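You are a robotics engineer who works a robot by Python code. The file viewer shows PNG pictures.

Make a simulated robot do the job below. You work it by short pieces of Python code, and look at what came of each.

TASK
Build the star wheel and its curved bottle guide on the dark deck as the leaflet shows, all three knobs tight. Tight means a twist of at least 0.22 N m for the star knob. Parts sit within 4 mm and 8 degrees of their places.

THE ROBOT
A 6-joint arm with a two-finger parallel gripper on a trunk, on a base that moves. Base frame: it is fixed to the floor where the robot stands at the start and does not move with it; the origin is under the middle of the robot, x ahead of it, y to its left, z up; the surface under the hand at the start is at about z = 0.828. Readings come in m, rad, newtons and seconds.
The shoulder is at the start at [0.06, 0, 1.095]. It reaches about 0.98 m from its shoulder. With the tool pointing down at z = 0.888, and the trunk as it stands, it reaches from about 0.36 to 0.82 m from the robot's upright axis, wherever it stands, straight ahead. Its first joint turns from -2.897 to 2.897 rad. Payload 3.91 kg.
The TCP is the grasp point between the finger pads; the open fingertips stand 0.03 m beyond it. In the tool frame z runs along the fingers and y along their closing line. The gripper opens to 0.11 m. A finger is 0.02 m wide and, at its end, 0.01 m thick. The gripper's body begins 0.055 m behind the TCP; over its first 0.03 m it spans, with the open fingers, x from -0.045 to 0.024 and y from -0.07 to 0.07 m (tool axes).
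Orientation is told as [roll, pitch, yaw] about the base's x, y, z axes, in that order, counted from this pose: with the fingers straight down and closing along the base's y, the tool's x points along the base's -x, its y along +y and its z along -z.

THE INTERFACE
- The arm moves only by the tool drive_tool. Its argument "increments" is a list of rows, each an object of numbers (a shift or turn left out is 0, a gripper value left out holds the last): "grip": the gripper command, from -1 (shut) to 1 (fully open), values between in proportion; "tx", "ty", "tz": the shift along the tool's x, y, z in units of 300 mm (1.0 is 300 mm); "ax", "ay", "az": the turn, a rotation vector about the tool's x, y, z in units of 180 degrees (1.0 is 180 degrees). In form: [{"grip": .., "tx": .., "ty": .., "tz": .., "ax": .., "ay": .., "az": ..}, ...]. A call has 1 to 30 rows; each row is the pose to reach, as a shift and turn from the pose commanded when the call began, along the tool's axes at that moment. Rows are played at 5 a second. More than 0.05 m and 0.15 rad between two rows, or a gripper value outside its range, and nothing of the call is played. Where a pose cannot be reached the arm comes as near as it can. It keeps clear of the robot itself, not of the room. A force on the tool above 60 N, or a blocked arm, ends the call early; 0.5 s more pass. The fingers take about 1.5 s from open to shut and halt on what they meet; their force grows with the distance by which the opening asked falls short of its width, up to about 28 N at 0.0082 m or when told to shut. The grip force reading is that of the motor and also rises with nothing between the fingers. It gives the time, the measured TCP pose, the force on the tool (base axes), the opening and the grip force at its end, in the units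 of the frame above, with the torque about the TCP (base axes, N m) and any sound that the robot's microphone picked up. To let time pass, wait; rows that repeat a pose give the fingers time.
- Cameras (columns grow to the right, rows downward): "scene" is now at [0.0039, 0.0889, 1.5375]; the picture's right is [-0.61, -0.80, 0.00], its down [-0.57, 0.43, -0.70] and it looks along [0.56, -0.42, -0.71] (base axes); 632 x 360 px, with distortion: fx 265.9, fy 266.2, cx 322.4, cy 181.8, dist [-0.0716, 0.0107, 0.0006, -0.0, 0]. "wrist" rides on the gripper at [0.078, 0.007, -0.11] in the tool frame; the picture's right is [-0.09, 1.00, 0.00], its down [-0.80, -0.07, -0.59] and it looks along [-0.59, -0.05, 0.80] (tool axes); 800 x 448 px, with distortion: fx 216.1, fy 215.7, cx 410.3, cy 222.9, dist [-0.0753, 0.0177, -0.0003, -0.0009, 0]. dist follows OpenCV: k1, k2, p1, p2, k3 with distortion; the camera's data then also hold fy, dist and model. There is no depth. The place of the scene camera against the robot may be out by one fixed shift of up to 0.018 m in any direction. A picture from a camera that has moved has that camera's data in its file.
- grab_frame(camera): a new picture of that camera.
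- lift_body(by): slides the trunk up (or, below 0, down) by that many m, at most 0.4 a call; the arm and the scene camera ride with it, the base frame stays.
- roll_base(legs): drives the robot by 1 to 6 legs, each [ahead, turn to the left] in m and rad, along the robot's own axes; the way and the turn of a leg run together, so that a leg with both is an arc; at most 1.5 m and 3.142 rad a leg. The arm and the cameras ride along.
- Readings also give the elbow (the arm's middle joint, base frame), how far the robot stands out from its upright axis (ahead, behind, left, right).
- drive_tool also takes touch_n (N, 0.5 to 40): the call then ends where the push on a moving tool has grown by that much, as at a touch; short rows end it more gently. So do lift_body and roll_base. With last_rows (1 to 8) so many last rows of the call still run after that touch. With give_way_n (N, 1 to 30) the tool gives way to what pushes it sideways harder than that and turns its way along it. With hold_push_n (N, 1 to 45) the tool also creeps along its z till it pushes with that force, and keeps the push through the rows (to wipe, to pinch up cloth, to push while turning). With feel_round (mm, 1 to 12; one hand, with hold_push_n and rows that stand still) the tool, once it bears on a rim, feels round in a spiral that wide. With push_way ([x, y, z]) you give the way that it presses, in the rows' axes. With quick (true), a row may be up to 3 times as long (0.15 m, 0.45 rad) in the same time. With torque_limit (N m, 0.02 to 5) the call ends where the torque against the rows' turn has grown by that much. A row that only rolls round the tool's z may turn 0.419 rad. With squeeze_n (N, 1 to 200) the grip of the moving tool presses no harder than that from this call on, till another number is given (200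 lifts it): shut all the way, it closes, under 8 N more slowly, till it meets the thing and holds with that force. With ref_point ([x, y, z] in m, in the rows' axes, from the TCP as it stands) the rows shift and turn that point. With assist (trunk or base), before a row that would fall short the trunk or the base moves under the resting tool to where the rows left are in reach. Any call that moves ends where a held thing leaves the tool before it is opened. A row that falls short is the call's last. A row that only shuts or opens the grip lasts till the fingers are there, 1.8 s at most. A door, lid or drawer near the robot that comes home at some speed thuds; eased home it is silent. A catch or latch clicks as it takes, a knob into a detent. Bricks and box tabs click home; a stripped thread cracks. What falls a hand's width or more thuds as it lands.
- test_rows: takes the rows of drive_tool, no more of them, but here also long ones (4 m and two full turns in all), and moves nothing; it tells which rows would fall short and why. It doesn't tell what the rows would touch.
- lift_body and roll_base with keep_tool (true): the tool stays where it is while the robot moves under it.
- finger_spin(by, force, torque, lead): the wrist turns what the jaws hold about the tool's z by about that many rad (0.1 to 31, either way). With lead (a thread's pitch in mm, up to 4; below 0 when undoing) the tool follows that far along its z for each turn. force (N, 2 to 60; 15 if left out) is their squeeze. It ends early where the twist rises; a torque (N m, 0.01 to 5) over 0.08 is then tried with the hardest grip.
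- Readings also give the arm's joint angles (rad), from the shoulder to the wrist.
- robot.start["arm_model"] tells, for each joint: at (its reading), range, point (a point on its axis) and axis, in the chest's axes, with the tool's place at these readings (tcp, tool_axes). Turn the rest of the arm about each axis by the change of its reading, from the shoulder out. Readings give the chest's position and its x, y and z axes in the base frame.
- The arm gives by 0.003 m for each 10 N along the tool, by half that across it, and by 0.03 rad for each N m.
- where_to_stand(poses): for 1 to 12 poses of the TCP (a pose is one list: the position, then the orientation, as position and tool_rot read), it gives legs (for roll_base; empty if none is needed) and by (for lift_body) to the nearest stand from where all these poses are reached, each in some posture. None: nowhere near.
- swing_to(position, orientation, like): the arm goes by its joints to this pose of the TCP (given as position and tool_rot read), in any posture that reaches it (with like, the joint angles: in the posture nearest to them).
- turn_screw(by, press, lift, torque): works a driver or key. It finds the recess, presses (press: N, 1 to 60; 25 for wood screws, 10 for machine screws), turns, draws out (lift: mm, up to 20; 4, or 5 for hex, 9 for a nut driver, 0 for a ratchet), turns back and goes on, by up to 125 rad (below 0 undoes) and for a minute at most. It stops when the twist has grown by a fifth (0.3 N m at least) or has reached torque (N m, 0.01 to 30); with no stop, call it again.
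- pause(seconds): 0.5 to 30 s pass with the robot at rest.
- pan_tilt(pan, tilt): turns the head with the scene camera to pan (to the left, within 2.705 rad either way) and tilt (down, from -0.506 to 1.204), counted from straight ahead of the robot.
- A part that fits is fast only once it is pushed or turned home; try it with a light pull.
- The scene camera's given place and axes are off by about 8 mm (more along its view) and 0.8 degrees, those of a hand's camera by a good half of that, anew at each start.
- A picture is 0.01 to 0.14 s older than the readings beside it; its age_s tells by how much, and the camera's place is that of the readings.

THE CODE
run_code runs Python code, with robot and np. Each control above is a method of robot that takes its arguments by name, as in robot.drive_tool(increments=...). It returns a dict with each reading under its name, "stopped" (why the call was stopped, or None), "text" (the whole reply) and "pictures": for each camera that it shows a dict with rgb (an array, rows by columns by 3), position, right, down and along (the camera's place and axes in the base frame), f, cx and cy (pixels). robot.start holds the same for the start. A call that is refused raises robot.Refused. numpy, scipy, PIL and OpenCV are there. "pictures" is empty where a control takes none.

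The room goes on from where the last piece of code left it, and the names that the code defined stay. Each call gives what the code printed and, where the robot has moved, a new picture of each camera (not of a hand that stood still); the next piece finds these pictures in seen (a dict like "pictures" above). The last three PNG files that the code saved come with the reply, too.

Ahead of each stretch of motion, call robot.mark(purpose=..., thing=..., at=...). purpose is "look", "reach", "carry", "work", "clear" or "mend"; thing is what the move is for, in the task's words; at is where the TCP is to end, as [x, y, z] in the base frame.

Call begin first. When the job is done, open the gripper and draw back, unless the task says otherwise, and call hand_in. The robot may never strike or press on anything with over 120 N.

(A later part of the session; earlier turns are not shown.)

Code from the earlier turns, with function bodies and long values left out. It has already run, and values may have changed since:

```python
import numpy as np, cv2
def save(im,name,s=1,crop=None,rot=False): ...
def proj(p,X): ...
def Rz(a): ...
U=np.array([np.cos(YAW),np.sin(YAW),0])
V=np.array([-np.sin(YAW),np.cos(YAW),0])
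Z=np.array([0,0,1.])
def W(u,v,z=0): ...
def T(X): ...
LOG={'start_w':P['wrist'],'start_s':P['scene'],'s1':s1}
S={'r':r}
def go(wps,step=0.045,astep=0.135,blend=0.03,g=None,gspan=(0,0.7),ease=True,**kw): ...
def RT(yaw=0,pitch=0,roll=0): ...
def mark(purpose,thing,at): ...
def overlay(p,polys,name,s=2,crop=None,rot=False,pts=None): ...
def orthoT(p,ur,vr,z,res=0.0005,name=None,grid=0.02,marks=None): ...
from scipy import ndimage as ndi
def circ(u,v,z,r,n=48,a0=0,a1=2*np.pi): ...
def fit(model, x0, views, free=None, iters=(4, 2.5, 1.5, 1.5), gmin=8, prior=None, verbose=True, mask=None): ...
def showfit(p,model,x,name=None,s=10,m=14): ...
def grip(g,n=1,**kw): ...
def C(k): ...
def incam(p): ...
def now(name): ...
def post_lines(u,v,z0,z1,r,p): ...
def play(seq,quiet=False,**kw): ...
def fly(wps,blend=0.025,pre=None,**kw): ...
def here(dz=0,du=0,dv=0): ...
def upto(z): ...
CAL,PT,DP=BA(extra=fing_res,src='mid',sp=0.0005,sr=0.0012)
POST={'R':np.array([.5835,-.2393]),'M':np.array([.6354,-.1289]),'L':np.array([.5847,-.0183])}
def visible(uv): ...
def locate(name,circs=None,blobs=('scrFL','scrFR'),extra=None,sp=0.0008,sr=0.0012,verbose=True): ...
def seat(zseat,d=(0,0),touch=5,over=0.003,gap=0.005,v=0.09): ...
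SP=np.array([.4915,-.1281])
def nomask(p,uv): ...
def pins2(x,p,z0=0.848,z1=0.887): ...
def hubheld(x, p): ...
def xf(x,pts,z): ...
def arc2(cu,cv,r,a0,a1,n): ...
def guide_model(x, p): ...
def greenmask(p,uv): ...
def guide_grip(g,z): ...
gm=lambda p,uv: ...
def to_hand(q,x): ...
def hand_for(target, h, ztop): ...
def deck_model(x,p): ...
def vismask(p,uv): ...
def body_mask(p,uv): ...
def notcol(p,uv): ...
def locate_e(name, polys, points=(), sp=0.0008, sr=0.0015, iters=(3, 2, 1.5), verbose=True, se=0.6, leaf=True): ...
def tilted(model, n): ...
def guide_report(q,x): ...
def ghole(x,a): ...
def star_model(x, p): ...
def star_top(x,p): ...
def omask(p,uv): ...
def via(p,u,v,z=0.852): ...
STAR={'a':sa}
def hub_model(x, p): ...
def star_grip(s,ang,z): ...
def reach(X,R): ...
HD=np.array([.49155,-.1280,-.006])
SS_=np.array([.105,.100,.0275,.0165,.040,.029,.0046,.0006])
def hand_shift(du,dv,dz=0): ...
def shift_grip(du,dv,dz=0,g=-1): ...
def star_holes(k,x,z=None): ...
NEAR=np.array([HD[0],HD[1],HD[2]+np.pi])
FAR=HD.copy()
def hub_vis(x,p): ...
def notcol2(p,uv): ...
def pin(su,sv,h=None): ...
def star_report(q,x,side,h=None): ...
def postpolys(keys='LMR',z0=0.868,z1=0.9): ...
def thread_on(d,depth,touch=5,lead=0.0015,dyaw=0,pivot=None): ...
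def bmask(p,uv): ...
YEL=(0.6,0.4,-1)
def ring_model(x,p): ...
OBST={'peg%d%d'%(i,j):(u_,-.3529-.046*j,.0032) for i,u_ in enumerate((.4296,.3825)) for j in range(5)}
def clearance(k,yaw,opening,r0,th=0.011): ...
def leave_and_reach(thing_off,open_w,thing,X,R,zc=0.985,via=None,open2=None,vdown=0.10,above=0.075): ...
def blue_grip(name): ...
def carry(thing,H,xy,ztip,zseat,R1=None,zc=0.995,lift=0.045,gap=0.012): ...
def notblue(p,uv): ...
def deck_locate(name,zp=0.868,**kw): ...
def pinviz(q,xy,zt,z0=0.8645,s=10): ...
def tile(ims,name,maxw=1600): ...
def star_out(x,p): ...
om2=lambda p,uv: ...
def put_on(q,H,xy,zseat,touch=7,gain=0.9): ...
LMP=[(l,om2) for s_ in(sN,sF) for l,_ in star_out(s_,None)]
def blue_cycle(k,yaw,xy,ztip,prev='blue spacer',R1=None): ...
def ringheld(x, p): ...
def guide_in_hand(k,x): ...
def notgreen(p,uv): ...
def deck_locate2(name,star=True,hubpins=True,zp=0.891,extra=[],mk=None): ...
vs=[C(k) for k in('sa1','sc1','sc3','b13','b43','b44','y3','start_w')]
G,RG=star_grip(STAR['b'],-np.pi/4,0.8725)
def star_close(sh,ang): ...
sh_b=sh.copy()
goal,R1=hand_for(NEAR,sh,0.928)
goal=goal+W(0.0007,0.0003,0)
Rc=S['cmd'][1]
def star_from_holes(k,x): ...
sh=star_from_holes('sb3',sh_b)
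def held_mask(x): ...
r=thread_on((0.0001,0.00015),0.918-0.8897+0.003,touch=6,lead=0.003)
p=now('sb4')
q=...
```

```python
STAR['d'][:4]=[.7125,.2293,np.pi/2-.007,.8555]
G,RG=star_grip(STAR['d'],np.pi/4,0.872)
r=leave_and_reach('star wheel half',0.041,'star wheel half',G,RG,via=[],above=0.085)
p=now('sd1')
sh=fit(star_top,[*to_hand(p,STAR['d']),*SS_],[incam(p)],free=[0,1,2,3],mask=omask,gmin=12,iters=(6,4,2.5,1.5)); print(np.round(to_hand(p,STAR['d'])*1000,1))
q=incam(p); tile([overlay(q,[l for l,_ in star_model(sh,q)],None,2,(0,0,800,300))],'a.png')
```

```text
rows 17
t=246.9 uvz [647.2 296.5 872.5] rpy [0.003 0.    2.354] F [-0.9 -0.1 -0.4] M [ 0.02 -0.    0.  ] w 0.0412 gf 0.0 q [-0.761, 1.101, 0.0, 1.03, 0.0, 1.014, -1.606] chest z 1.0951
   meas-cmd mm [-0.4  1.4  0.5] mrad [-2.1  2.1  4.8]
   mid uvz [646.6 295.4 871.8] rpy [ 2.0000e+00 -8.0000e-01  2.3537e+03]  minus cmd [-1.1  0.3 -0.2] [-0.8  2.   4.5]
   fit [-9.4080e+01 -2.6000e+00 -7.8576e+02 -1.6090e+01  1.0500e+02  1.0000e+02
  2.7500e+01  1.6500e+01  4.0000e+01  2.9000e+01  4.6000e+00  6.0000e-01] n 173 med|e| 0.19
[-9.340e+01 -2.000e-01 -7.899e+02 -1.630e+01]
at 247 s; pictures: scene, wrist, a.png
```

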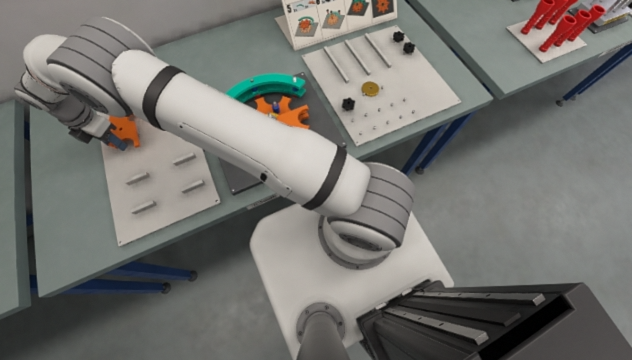

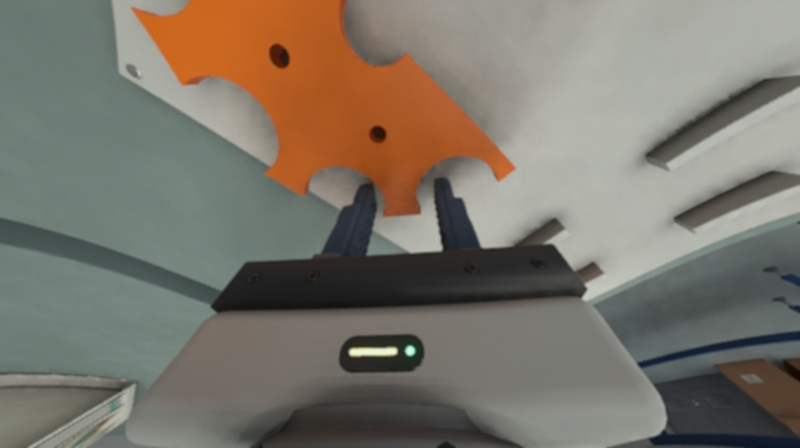

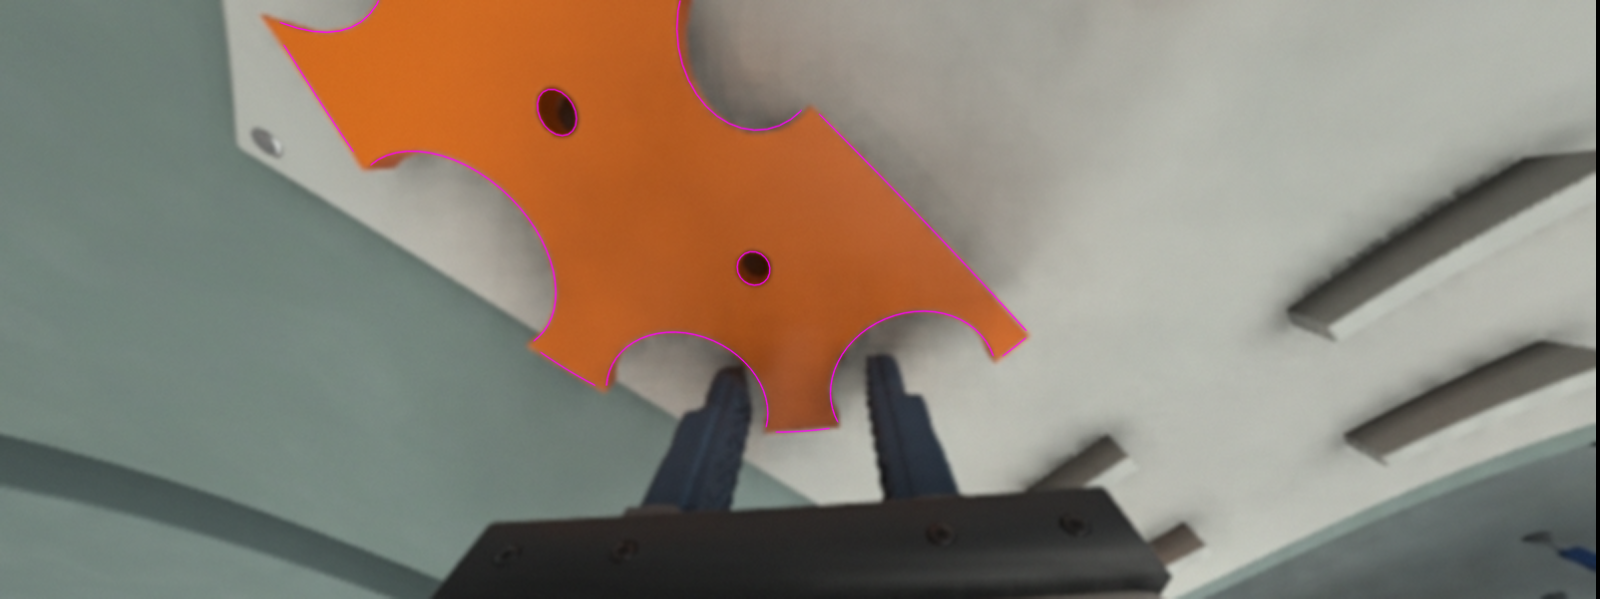

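```python
r=star_close(sh,np.pi/4)
p=now('sd2')
sh=fit(star_top,[-.093,0,-np.pi/4,-.016,*SS_],[incam(p)],free=[0,1,2,3],mask=omask,gmin=12,iters=(6,4,2.5,1.5)); sh_b=sh.copy(); star_holes('sd2',sh)
assert r['finger_force']>20 and 0.022<r['width']<0.029
goal,R1=hand_for(FAR,sh,0.928); goal=goal+W(0.001,-0.0005,0); R1=Rz(-0.003)@R1; print(T(goal))
Rc=S['cmd'][1]
mark('carry','star wheel half',hand_for(FAR,sh,0.8995)[0])
r=fly([(upto(0.895),Rc,0.08),(upto(0.988),Rc),(goal+0.045*Z,R1,0.2),(goal,R1,0.06)])
p=now('sd3')
sh=star_from_holes('sd3',sh_b); print(np.round(sh[:4]*1000,1))
star_report(p,sh,1)
q=deck_locate2('sd3',star=False,mk=held_mask(sh),extra=[(l,notgreen) for k in 'LR' for l in post_lines(*POST[k],0.903,0.914,0.0039,p)]); star_report(q,sh,1)
tile([overlay(q,[circ(*pin(su,sv),0.9045,0.0032,14) for su in(1,-1) for sv in(1,-1)]+[circ(*HD[:2],0.8971,0.015,40),circ(*SP,.9242,.0031)]+[l for l,_ in star_model([*NEAR,.8997,*SS_],q)],None,5,(240,0,550,180))],'a.png')
```

```text
tooth at [-1.3 -2.6] turn -0.000 dz -1.1
t=247.7 uvz [648.3 297.8 873.8] rpy [0.003 0.    2.354] F [0.2 0.4 0.4] M [ 0.01 -0.03  0.01] w 0.0263 gf 27.8 q [-0.759, 1.107, 0.0, 1.016, 0.0, 1.021, -1.606] chest z 1.0951
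   meas-cmd mm [-1.8  1.8  1.8] mrad [-2.1  2.1  5.1]
   mid uvz [648.4 297.2 873.3] rpy [ 2.8000e+00 -6.0000e-01  2.3531e+03]  minus cmd [-1.7  1.3  1.3] [-1.6  2.4  4.3]
   fit [-9.3160e+01 -2.8000e-01 -7.8201e+02 -1.6600e+01  1.0500e+02  1.0000e+02
  2.7500e+01  1.6500e+01  4.0000e+01  2.9000e+01  4.6000e+00  6.0000e-01] n 176 med|e| 0.23
   holes [-44.36  -7.86 -16.6    4.57] [-85.25 -49.   -16.6    4.71] dist 58.00 yaw -0.7824
[ 0.55883987 -0.06304427  0.94460406]
   rows 23
t=252.7 uvz [558.4 -63.1 943.5] rpy [ 0.001 -0.003  0.776] F [ 0.5 -0.4 -1.3] M [0.08 0.   0.03] w 0.0265 gf 27.9 q [-0.288, 0.457, 0.0, 2.098, 0.003, 0.583, -0.504] chest z 1.0951
   meas-cmd mm [-0.5 -0.1 -1.1] mrad [ 2.8 -1.4  3. ]
   mid uvz [558.4 -63.1 943.5] rpy [  0.   -4.  775.8]  minus cmd [-0.4 -0.1 -1.1] [ 2.8 -2.9  2.8]
   holes [-44.44  -7.91 -16.6    4.59] [-85.31 -48.81 -16.6    4.76] dist 57.82 yaw -0.7849
[-9.33e+01 -2.00e-01 -7.82e+02 -1.66e+01]
   hole 1 [532.2 -99.7 916.7] to go [-0.5  0.5]
   hole -1 [ 531.9 -157.7  916.5] to go [-0.5  0.5]
   yaw to go 0.0002
   located [558.3 -63.8 945.2] rpy [ 2.000e-01 -9.900e+00  7.766e+02]
   hole 1 [ 532.2 -100.3  918.2] to go [-0.5  1.1]
   hole -1 [ 531.9 -158.3  917.8] to go [-0.5  1.1]
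   yaw to go -0.0006
at 253 s; pictures: scene, wrist, a.png
```

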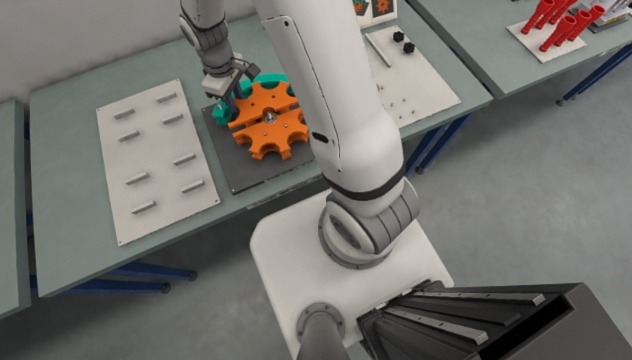

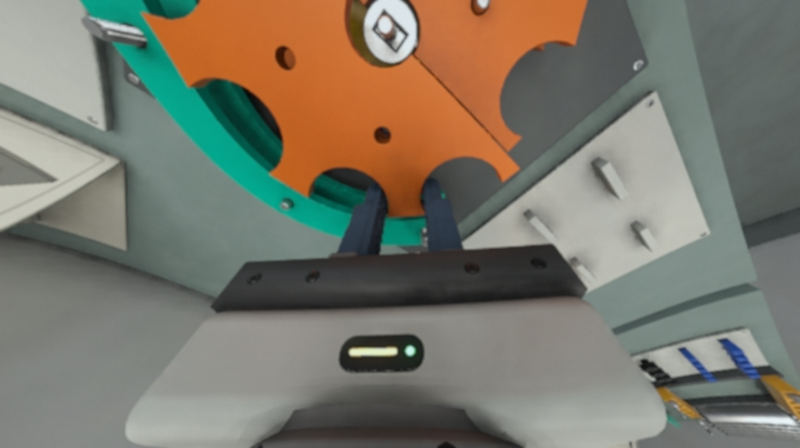

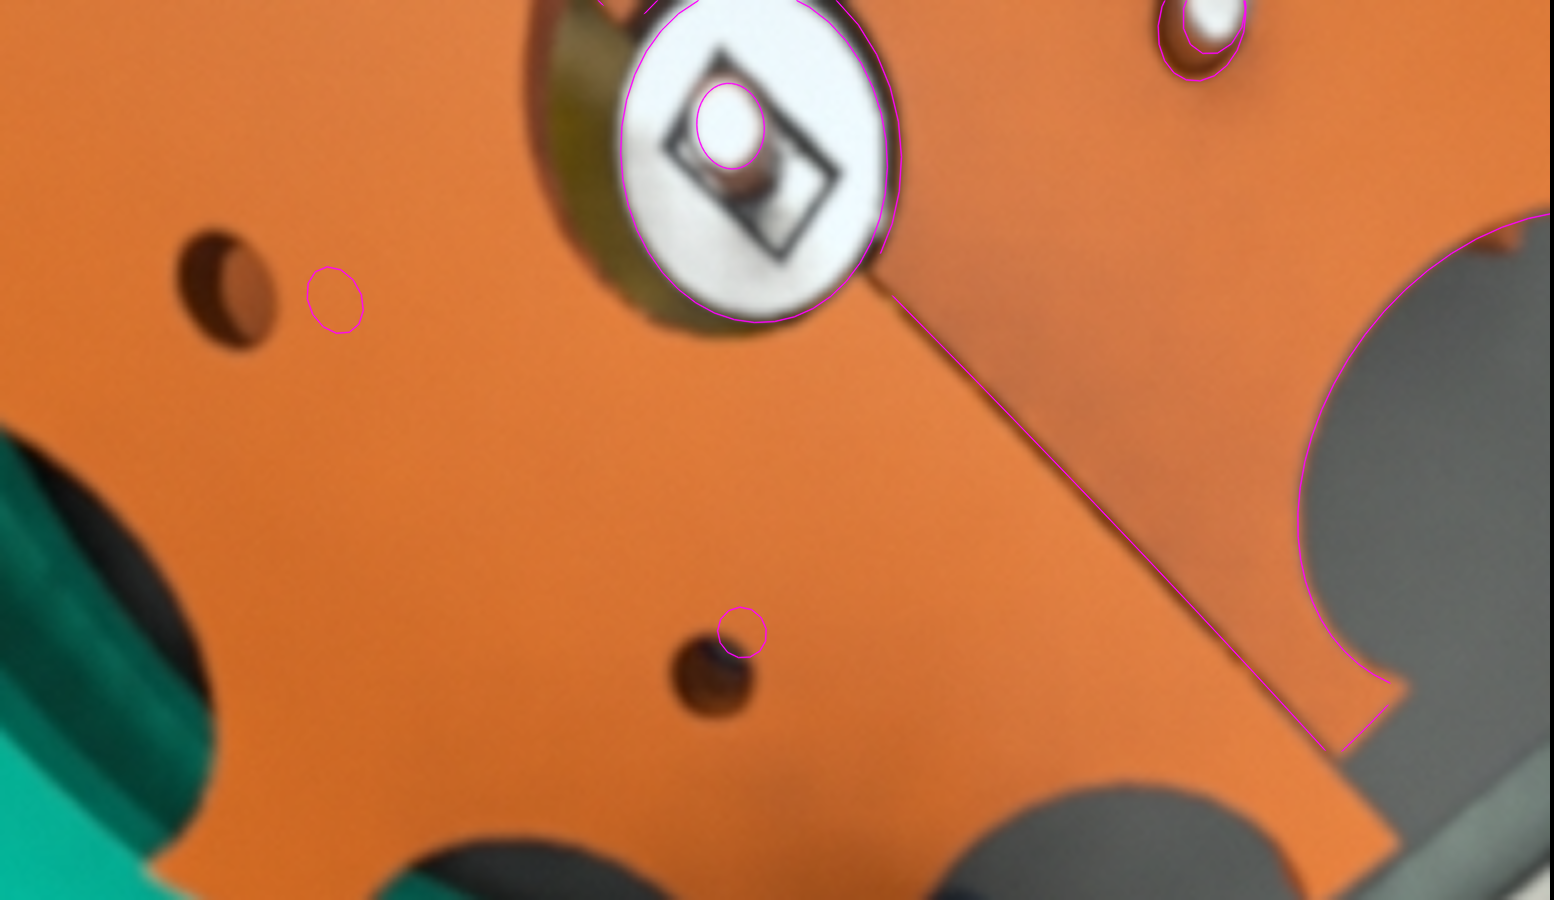

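```python
DP.pop('sd3'); q=C('sd3'); hm_=held_mask(sh)
def rel_model(x,p):
    # u,v,yaw,dz of the hub
    return [(circ(x[0],x[1],0.8971+x[3],0.015+x[4],40),None),(circ(x[0],x[1],0.9242+x[3],0.0031+x[4],24),None)]+[(l,ch) for i,(l,ch) in enumerate(star_top([x[0],x[1],x[2]+np.pi,0.8997+x[3],*SS_],p)) if i<7 or i in(8,11)]
hv=fit(rel_model,[*HD,0,0],[q],free=[0,1,4],mask=lambda p,uv:hm_(p,uv)&body_mask(p,uv),gmin=12,iters=(3,2,1.5)); star_report(q,sh,1,hv)
hv=fit(lambda x,p:rel_model(x,p)[:2],[*HD,0,0],[q],free=[0,1,4],mask=body_mask,gmin=12,iters=(3,2,1.5)); star_report(q,sh,1,hv)
```

```text
fit [ 4.9158e+02 -1.2770e+02 -6.0000e+00  0.0000e+00 -8.0000e-02] n 84 med|e| 0.38
   hole 1 [532.2 -99.7 916.7] to go [-0.5  0.8]
   hole -1 [ 531.9 -157.7  916.5] to go [-0.5  0.8]
   yaw to go 0.0002
   fit [ 4.9123e+02 -1.2777e+02 -6.0000e+00  0.0000e+00 -3.2000e-01] n 47 med|e| 0.23
   hole 1 [532.2 -99.7 916.7] to go [-0.8  0.7]
   hole -1 [ 531.9 -157.7  916.5] to go [-0.8  0.7]
   yaw to go 0.0002
at 253 s; pictures: none, as the robot has not moved
```

```python
r=thread_on((-0.0002,0.00075),0.9167-0.8897+0.003,touch=6,lead=0.003)
print('bottom z',r['position'][2]+sh[3]-0.010)
p=now('sd4'); star_report(p,sh,1)
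save(p['rgb'],'a.png',4,(130,0,600,260))
```

```text
t=254.7 uvz [557.6 -61.9 916. ] rpy [0.    0.004 0.777] F [-0.  -0.7  2.5] M [-0.03  0.11 -0.01] w 0.0265 gf 28.4 q [-0.293, 0.517, 0.0, 2.103, -0.003, 0.524, -0.494] chest z 1.0952
   meas-cmd mm [-1.   0.4  1.4] mrad [-2.8  2.9  4. ]
bottom z 0.8893959371505251
   mid uvz [557.6 -61.9 915.6] rpy [  0.    3.  776.9]  minus cmd [-1.   0.4  1. ] [-2.1  2.1  3.8]
   hole 1 [531.3 -98.6 889.1] to go [ 0.4 -0.6]
   hole -1 [ 531.  -156.6  889.3] to go [ 0.4 -0.6]
   yaw to go -0.0008
at 255 s; pictures: scene, wrist, a.png
```

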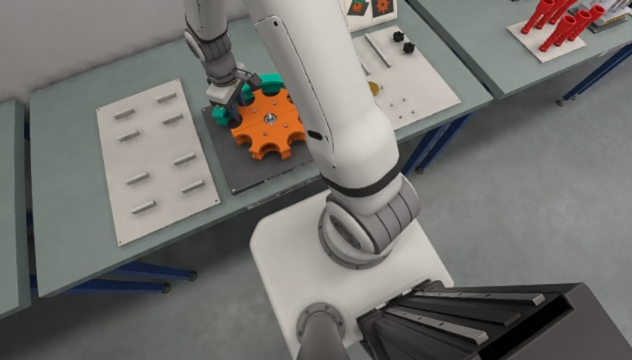

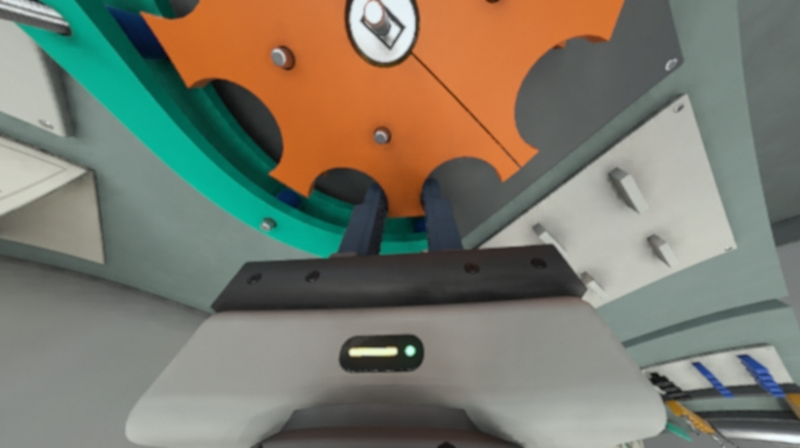

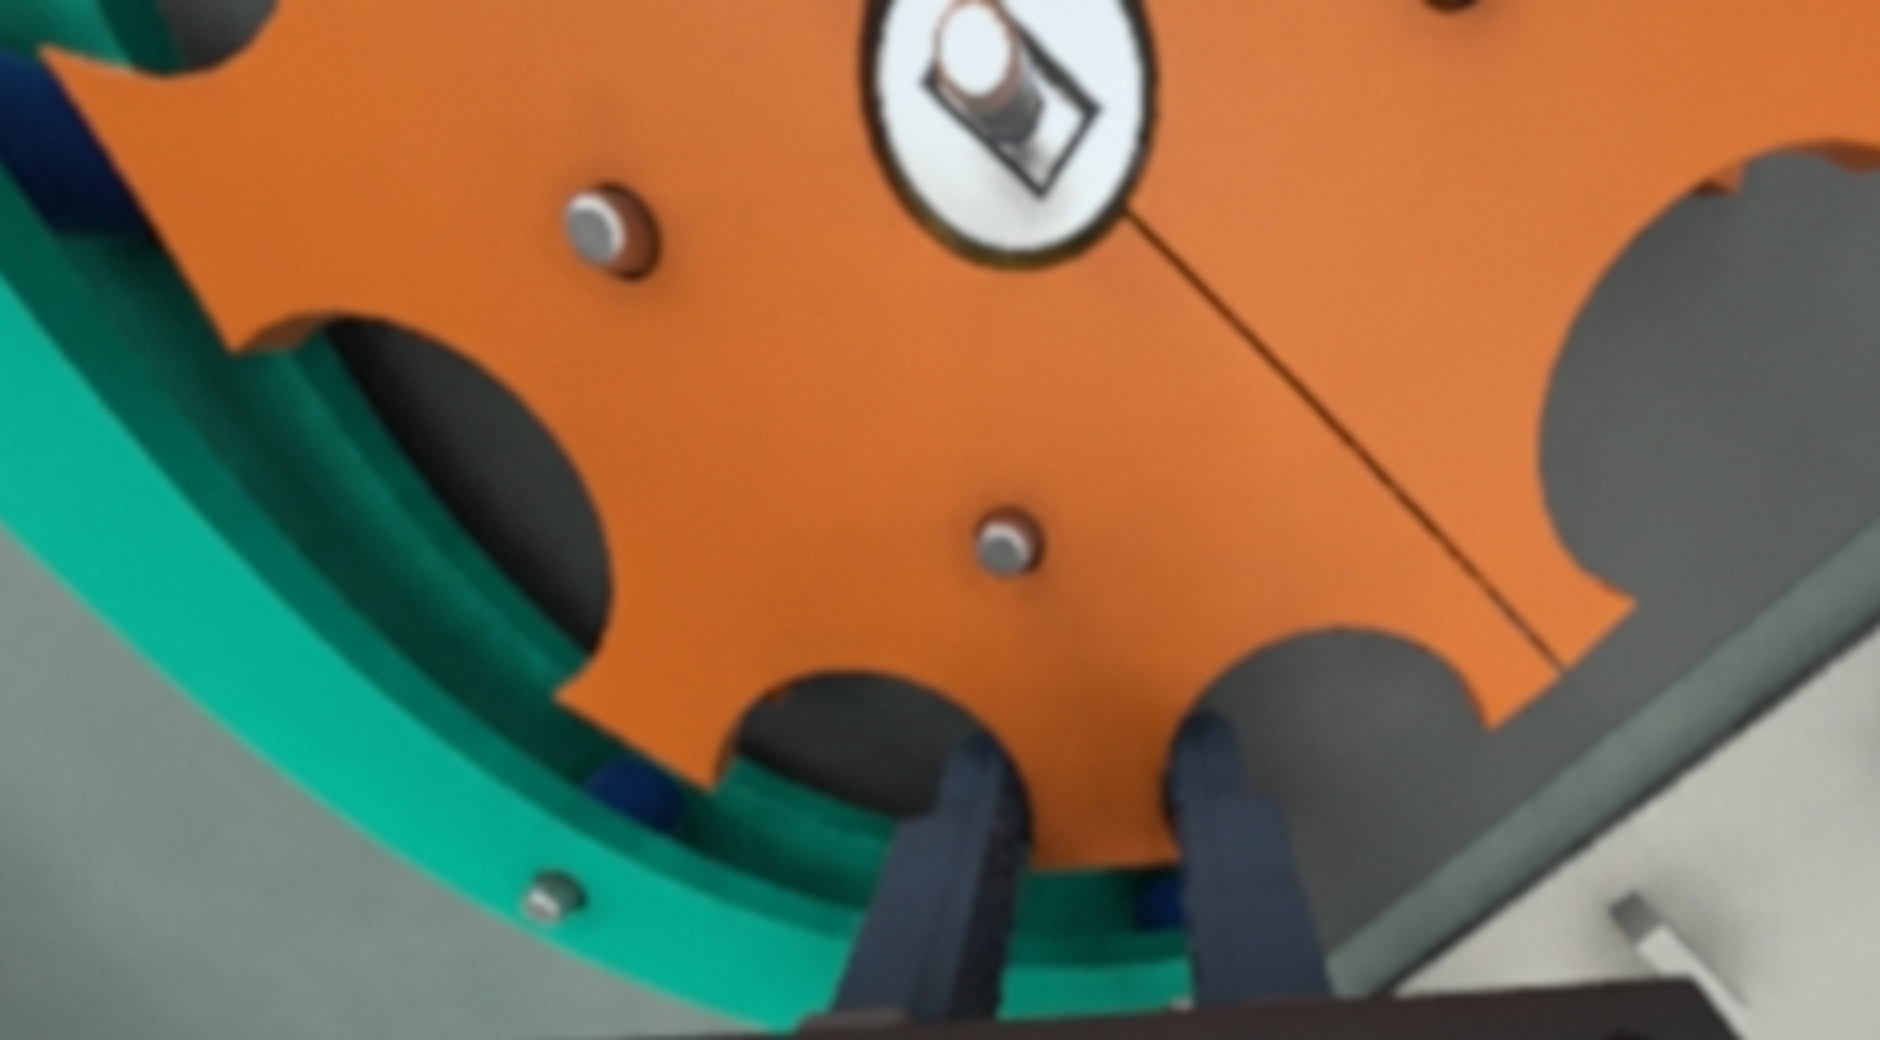

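```python
for k in list(OBST):
    if k.startswith('g2_'): OBST.pop(k)
ys=np.radians(np.arange(-120,61,15)); print(np.degrees(ys).round())
for k,o,r0 in(('wash',0.070,0.027),('k1',0.054,0.017),('k2',0.054,0.017),('k3',0.054,0.017)): print(k,[int(clearance(k,y,o,r0)[0]*1000) for y in ys])
tile([orthoT(C(k),(0.445,0.515),(-0.40,-0.33),0.853,0.0002,grid=0.01) for k in('r1d','r1g','b74','r3a')],'a.png')
tile([orthoT(C(k),(0.57,0.70),(-0.70,-0.63),0.853,0.0002,grid=0.01) for k in('b70','b71','r1a')],'b.png')
tile([cv2.resize(LOG[k]['rgb'][y0:y1,x0:x1],None,fx=s,fy=s,interpolation=cv2.INTER_CUBIC) for k,(x0,y0,x1,y1),s in(('r1g',(30,0,220,100),3),('r2a',(635,105,765,200),4),('b54',(25,285,115,335),6))],'c.png')
```

```text
[-120. -105.  -90.  -75.  -60.  -45.  -30.  -15.    0.   15.   30.   45.
   60.]
wash [6, 5, 12, 16, 8, 0, -4, -4, 0, -4, -4, 0, 6]
k1 [-4, -4, -4, -4, -3, 1, 6, 11, 15, 10, 5, 0, -4]
k2 [3, 0, 0, 0, 1, 9, 19, 25, 30, 27, 21, 12, 3]
k3 [3, 0, 0, 0, 1, 9, 19, 25, 30, 27, 21, 12, 3]
at 255 s; pictures: a.png, b.png, c.png
```

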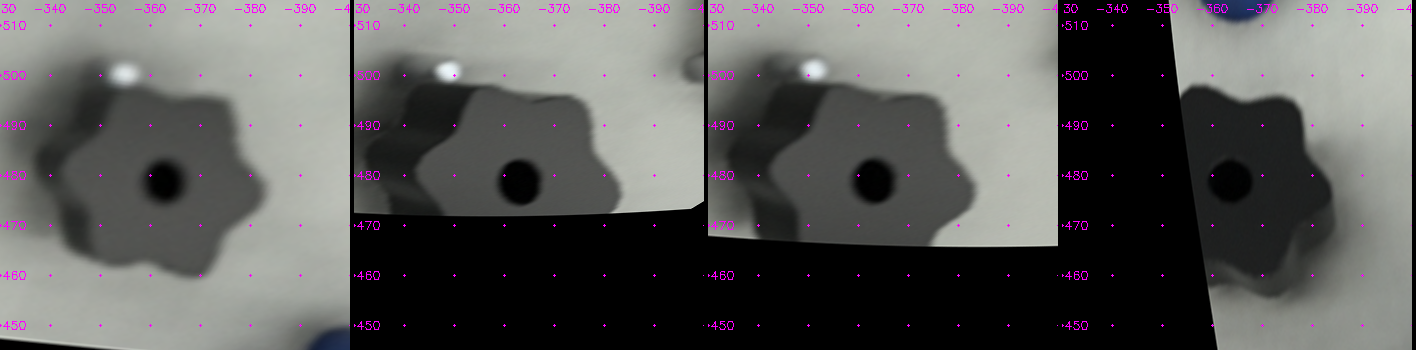

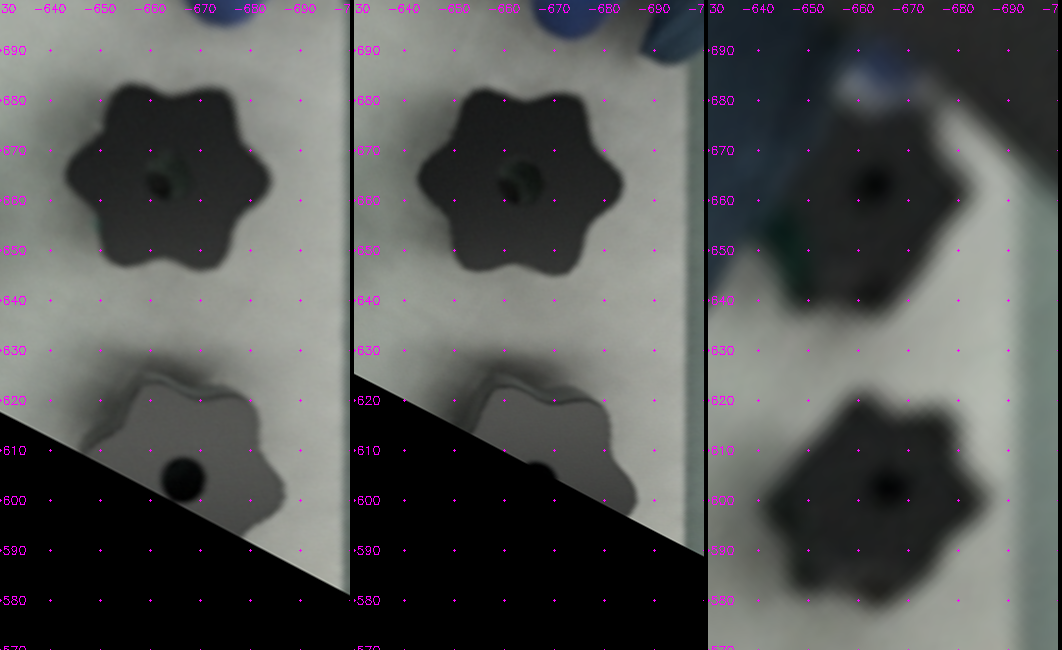

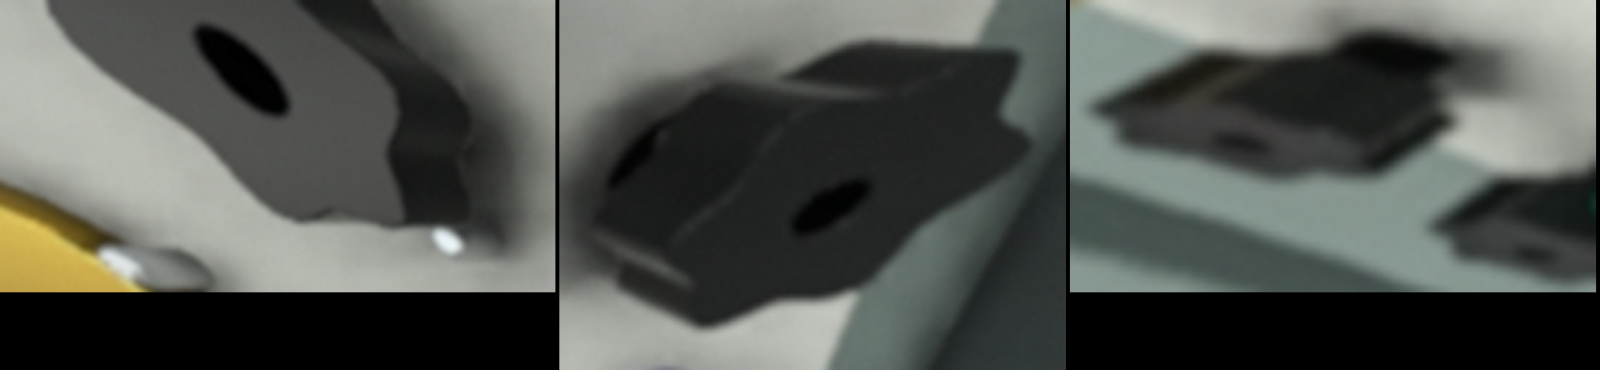

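```python
def knob_model(x,p):
    # u,v,phi(of a lobe),ztop,r0,a,rh
    a=np.linspace(0,2*np.pi,97); rr=x[4]+x[5]*np.cos(6*(a-x[2]))
    return [((x[0]+rr*np.cos(a))[:,None]*U+(x[1]+rr*np.sin(a))[:,None]*V+x[3]*Z,None),(circ(x[0],x[1],x[3],x[6],24),None)]
def farside(x):
    def mk(p,uv):
        if len(uv)<90: return body_mask(p,uv)|True
        c=T(p['position']); a=np.linspace(0,2*np.pi,97); d=np.array([x[0]-c[0],x[1]-c[1]]); 
        return ((np.cos(a)*d[0]+np.sin(a)*d[1])>-0.015)&np.array([visible(w_) for w_ in uv])
    return mk
K={}
for k,x0,views in(('k3',[.6645,-.6635,np.radians(29)],('b70','b71','r1a')),('k2',[.604,-.6665,np.radians(23)],('b70','b71','r1a')),('k1',[.4787,-.363,np.radians(25)],('r1d','r1e','b74','r3a','b13'))):
    x0=np.r_[x0,.853,.0185,.0018,.0043]
    K[k]=fit(knob_model,x0,[C(v_) for v_ in views],mask=farside(x0),gmin=6,free=[0,1,2,3,4,5,6],iters=(3,2,1.5)); print(k,np.degrees(K[k][2]))
tile([showfit(C('b70'),knob_model,K['k3'],s=7),showfit(C('r1d'),knob_model,K['k1'],s=7)],'a.png')
def unroll(k,xy,z0,z1,res=0.00005):
    q=C(k); c=T(q['position']); a=np.arctan2(c[1]-xy[1],c[0]-xy[0]); zs=np.arange(z1,z0,-res); an=a+np.linspace(-1.4,1.4,200)
    ZZ,AA=np.meshgrid(zs,an,indexing='ij'); X=(xy[0]+.004*np.cos(AA))[...,None]*U+(xy[1]+.004*np.sin(AA))[...,None]*V+ZZ[...,None]*Z
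    uv=proj(q,X).astype(np.float32); return cv2.remap(q['rgb'],uv[...,0],uv[...,1],cv2.INTER_LANCZOS4)
ims=[unroll('r3d',POST['L'],0.888,0.92),unroll('r3d',POST['R'],0.888,0.92),unroll('b44',SP,0.895,0.927),unroll('sd4',POST['R'],0.888,0.92),unroll('sb4',POST['L'],0.888,0.92),unroll('sa5',POST['L'],0.888,0.92)]
tile(ims,'b.png')
for im in ims:
    g=im.astype(float).mean(2)[80:520]; g=g-ndi.gaussian_filter1d(g,30,axis=0); F_=(np.abs(np.fft.rfft(g*np.hanning(len(g))[:,None],4096,axis=0))**2).mean(1); f=np.fft.rfftfreq(4096,0.05); m=(f>0.28)&(f<1.3); print('period mm',1/f[m][F_[m].argmax()],F_[m].max()/np.median(F_[m]))
save(LOG['b44']['rgb'],'c.png',9,(0,0,170,80))
```

```text
fit [ 665.57 -665.68  472.82  839.     20.6     2.23    4.84] n 155 med|e| 0.19
k3 27.090458909815563
   fit [ 603.19 -667.15  354.3   849.67   18.89    2.01    4.47] n 126 med|e| 0.21
k2 20.29970601876741
   fit [ 478.8  -363.24  377.87  852.53   18.58    1.98    4.14] n 326 med|e| 0.29
k1 21.65011110834377
period mm 1.2412121212121212 38.086071366602766
period mm 1.2412121212121212 13.007675976392482
period mm 1.2337349397590363 21.34677644297799
period mm 3.5310344827586206 5.729145421906989
period mm 3.357377049180328 48.44951999667592
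period mm 3.5310344827586206 6.225949896409506
at 255 s; pictures: a.png, b.png, c.png
```

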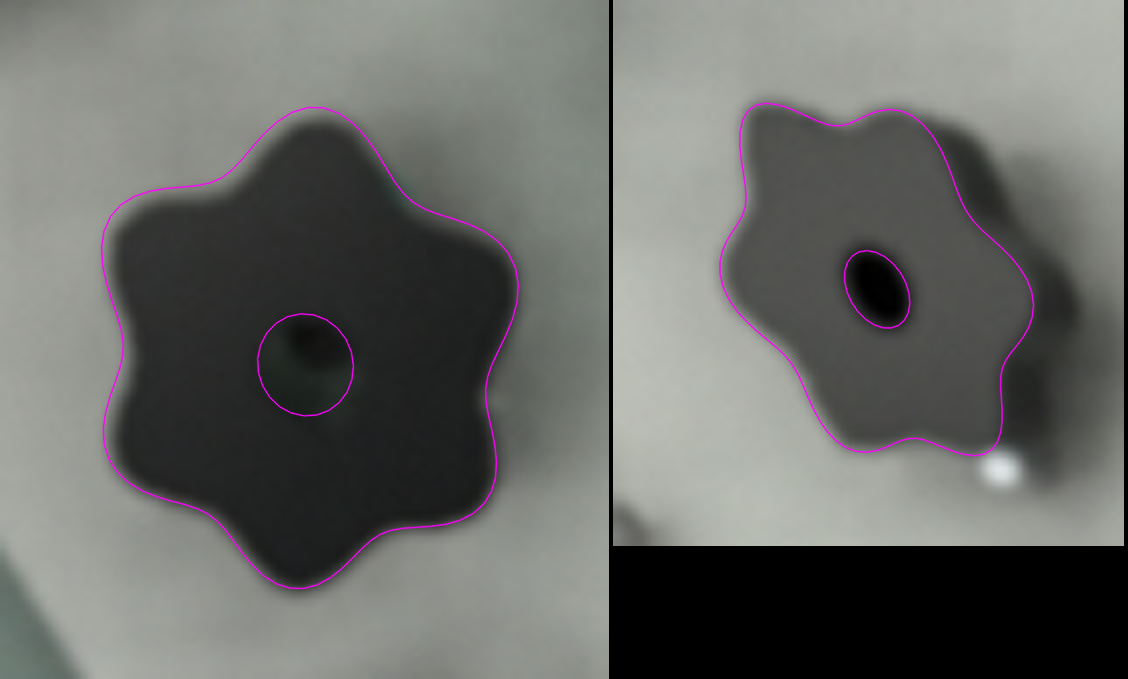

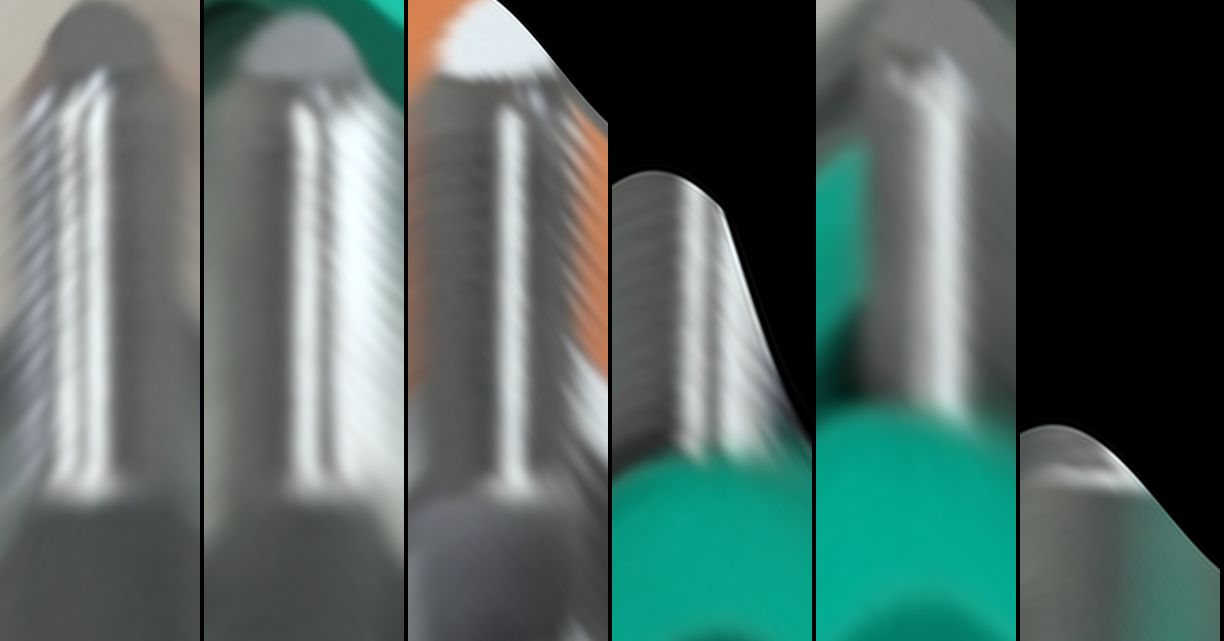

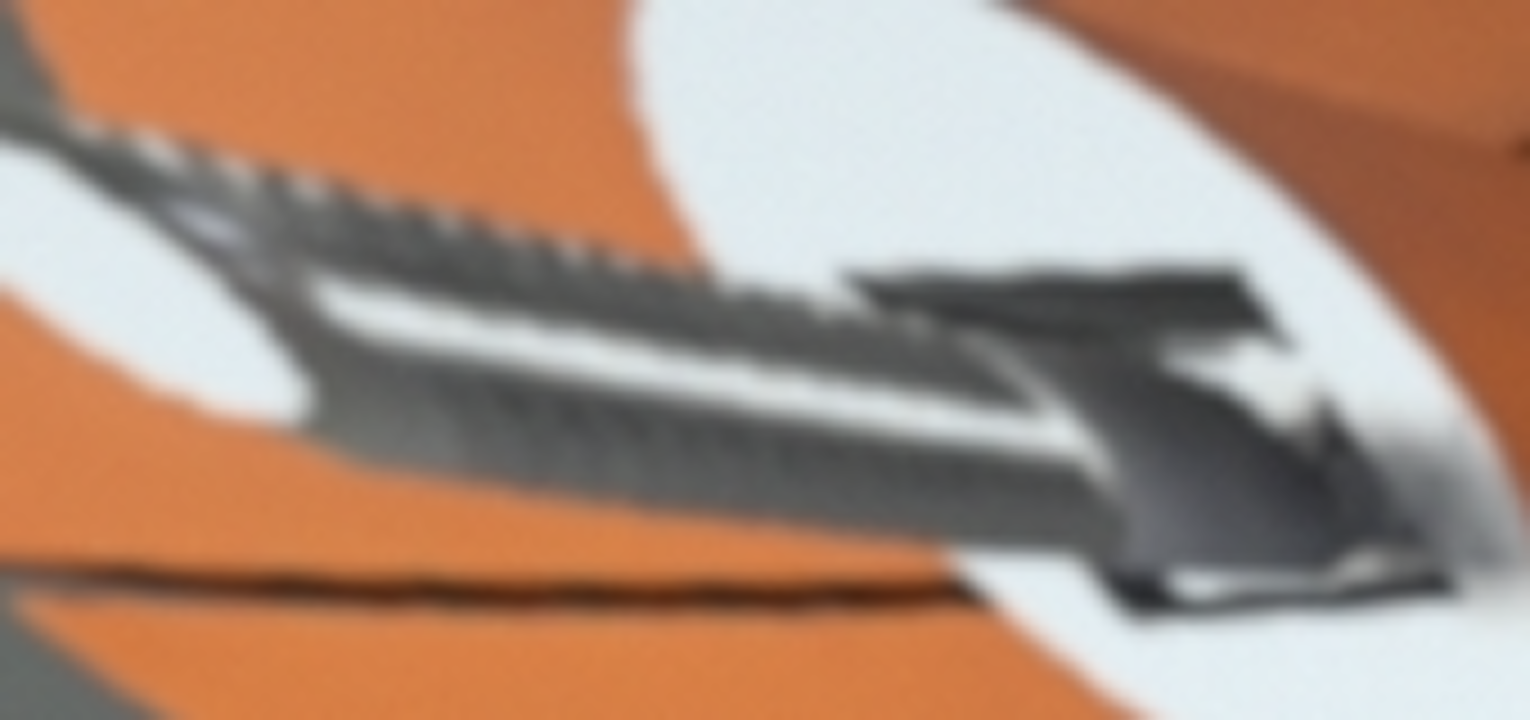

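```python
WS=(0.511,-0.4613); RW=RT(np.radians(-80))
r=leave_and_reach('star wheel half',0.040,'washer',W(*WS,0.8635),RW,zc=0.99,open2=0.070,above=0.08)
p=now('w0')
def washheld(x,p):
    # u,v,ztop,ro,rh
    return [(circ(x[0],x[1],x[2],x[3],24,-0.9,0.9),YEL),(circ(x[0],x[1],x[2]-0.006,x[3],24,np.pi-0.9,np.pi+0.9),YEL),(circ(x[0],x[1],x[2],x[4],24),None)]
x=fit(washheld,[0,0,0.8345-p['tcp'][0][2],0.028,0.0045],[incam(p)],free=[0,1,3,4],iters=(5,3,2,1.5))
tile([showfit(incam(p),washheld,x,s=7,m=35)],'a.png')
```

```text
rows 24
t=260.7 uvz [ 511.  -461.2  863.4] rpy [ 0.002  0.    -1.39 ] F [-0.5 -0.3  0.6] M [-0.03  0.    0.  ] w 0.0706 gf 0.1 q [0.614, 0.668, 0.0, 2.025, 0.003, 0.447, 0.761] chest z 1.0951
   meas-cmd mm [ 0.   0.1 -0.1] mrad [ 0.4 -2.   6.3]
   mid uvz [ 511.3 -461.9  863. ] rpy [ 2.1000e+00 -1.0000e+00 -1.3901e+03]  minus cmd [ 0.3 -0.6 -0.5] [-0.6 -2.3  6.2]
   fit [ -0.28  -0.43 -28.5   27.2    4.49] n 72 med|e| 0.17
at 261 s; pictures: scene, wrist, a.png
```

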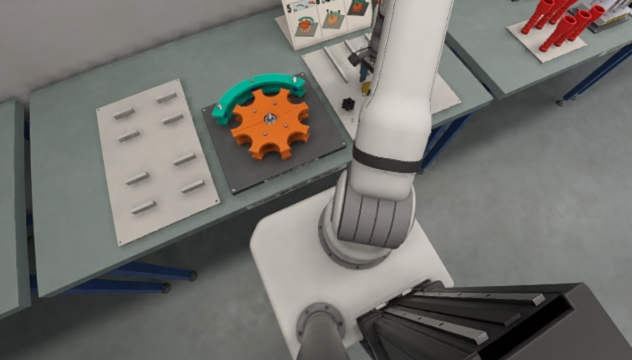

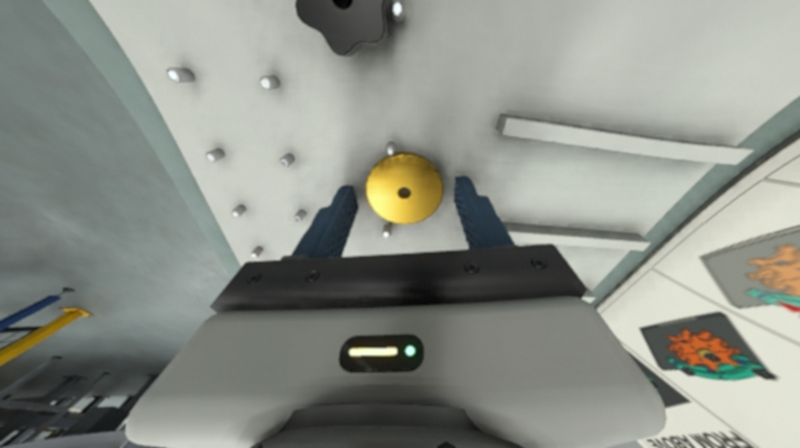

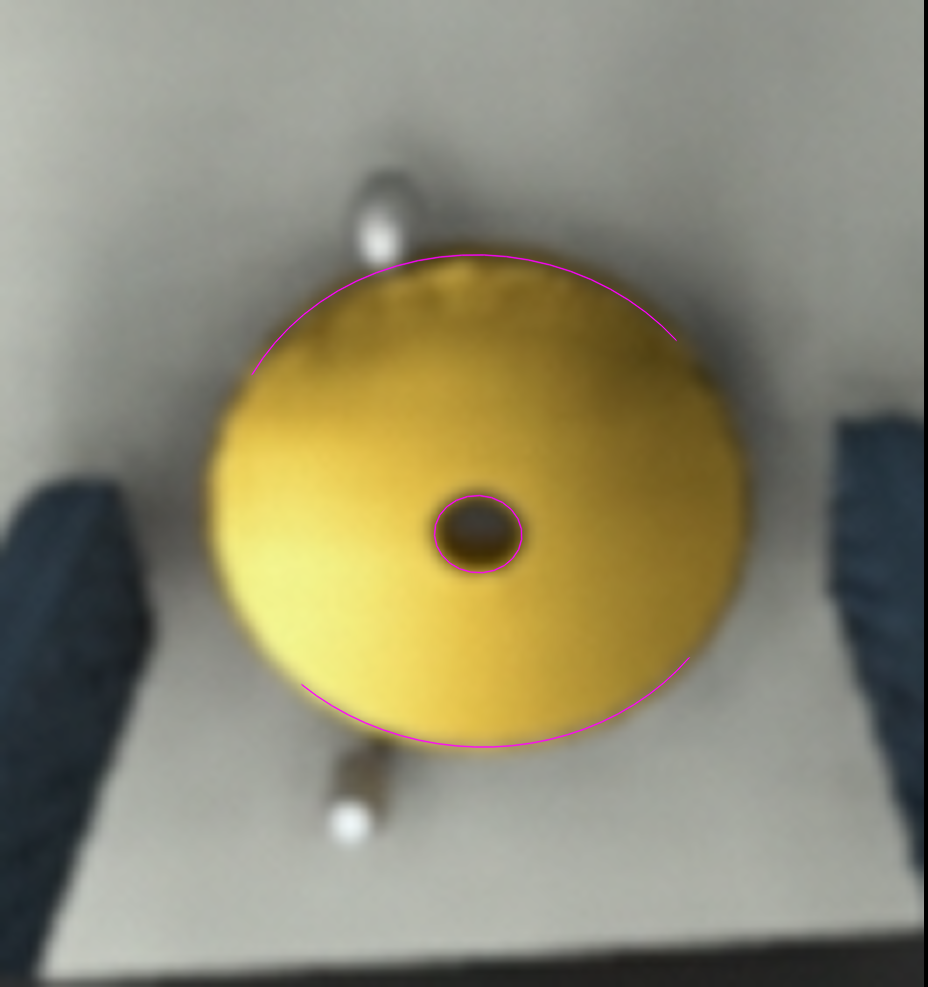

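```python
r=go([(here(-0.010),S['cmd'][1])],step=0.0015,ease=False,touch_n=2.5)
ztouch=r['position'][2]; print('touch z',ztouch)
assert r['stopped'] or r['ft_force'][2]>1.5
c=upto(ztouch+0.0010); R=S['cmd'][1]
r=play([(c,R,None),(c,R,-1)])
p=now('w1'); zt=0.8345-p['tcp'][0][2]
xh=fit(washheld,[0,0,zt,0.0275,0.0045],[incam(p)],free=[0,1,3,4],iters=(5,3,2,1.5))
tile([showfit(incam(p),washheld,xh,s=7,m=35)],'a.png')
```

```text
t=262.5 uvz [ 509.9 -461.9  858.3] rpy [ 0.002  0.    -1.39 ] F [0.5 0.5 0.7] M [-0.02  0.06  0.02] w 0.0703 gf 0.1 q [0.614, 0.679, 0.0, 2.025, 0.002, 0.436, 0.763] chest z 1.0951
   >> stopped in row 7: the force on the tool changed by as much as was asked; the commanded pose now lies on the row's line, as far along as the tool got
   meas-cmd mm [-1.1 -0.6  0. ] mrad [ 0.4 -2.   6.3]
touch z 0.8583
t=263.8 uvz [ 511.  -461.7  859. ] rpy [ 0.002  0.    -1.39 ] F [-0.9  0.5  1. ] M [-0.01 -0.   -0.01] w 0.0541 gf 27.2 q [0.614, 0.677, 0.0, 2.025, 0.002, 0.44, 0.763] chest z 1.0951
   meas-cmd mm [ 0.  -0.4 -0.3] mrad [ 0.4 -2.   6.3]
   mid uvz [ 511.1 -461.3  858.8] rpy [ 1.9000e+00 -6.0000e-01 -1.3906e+03]  minus cmd [ 0.1 -0.  -0.5] [-0.2 -2.   5.7]
   fit [  0.04  -0.56 -24.32  27.25   4.5 ] n 71 med|e| 0.18
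at 264 s; pictures: scene, wrist, a.png
```

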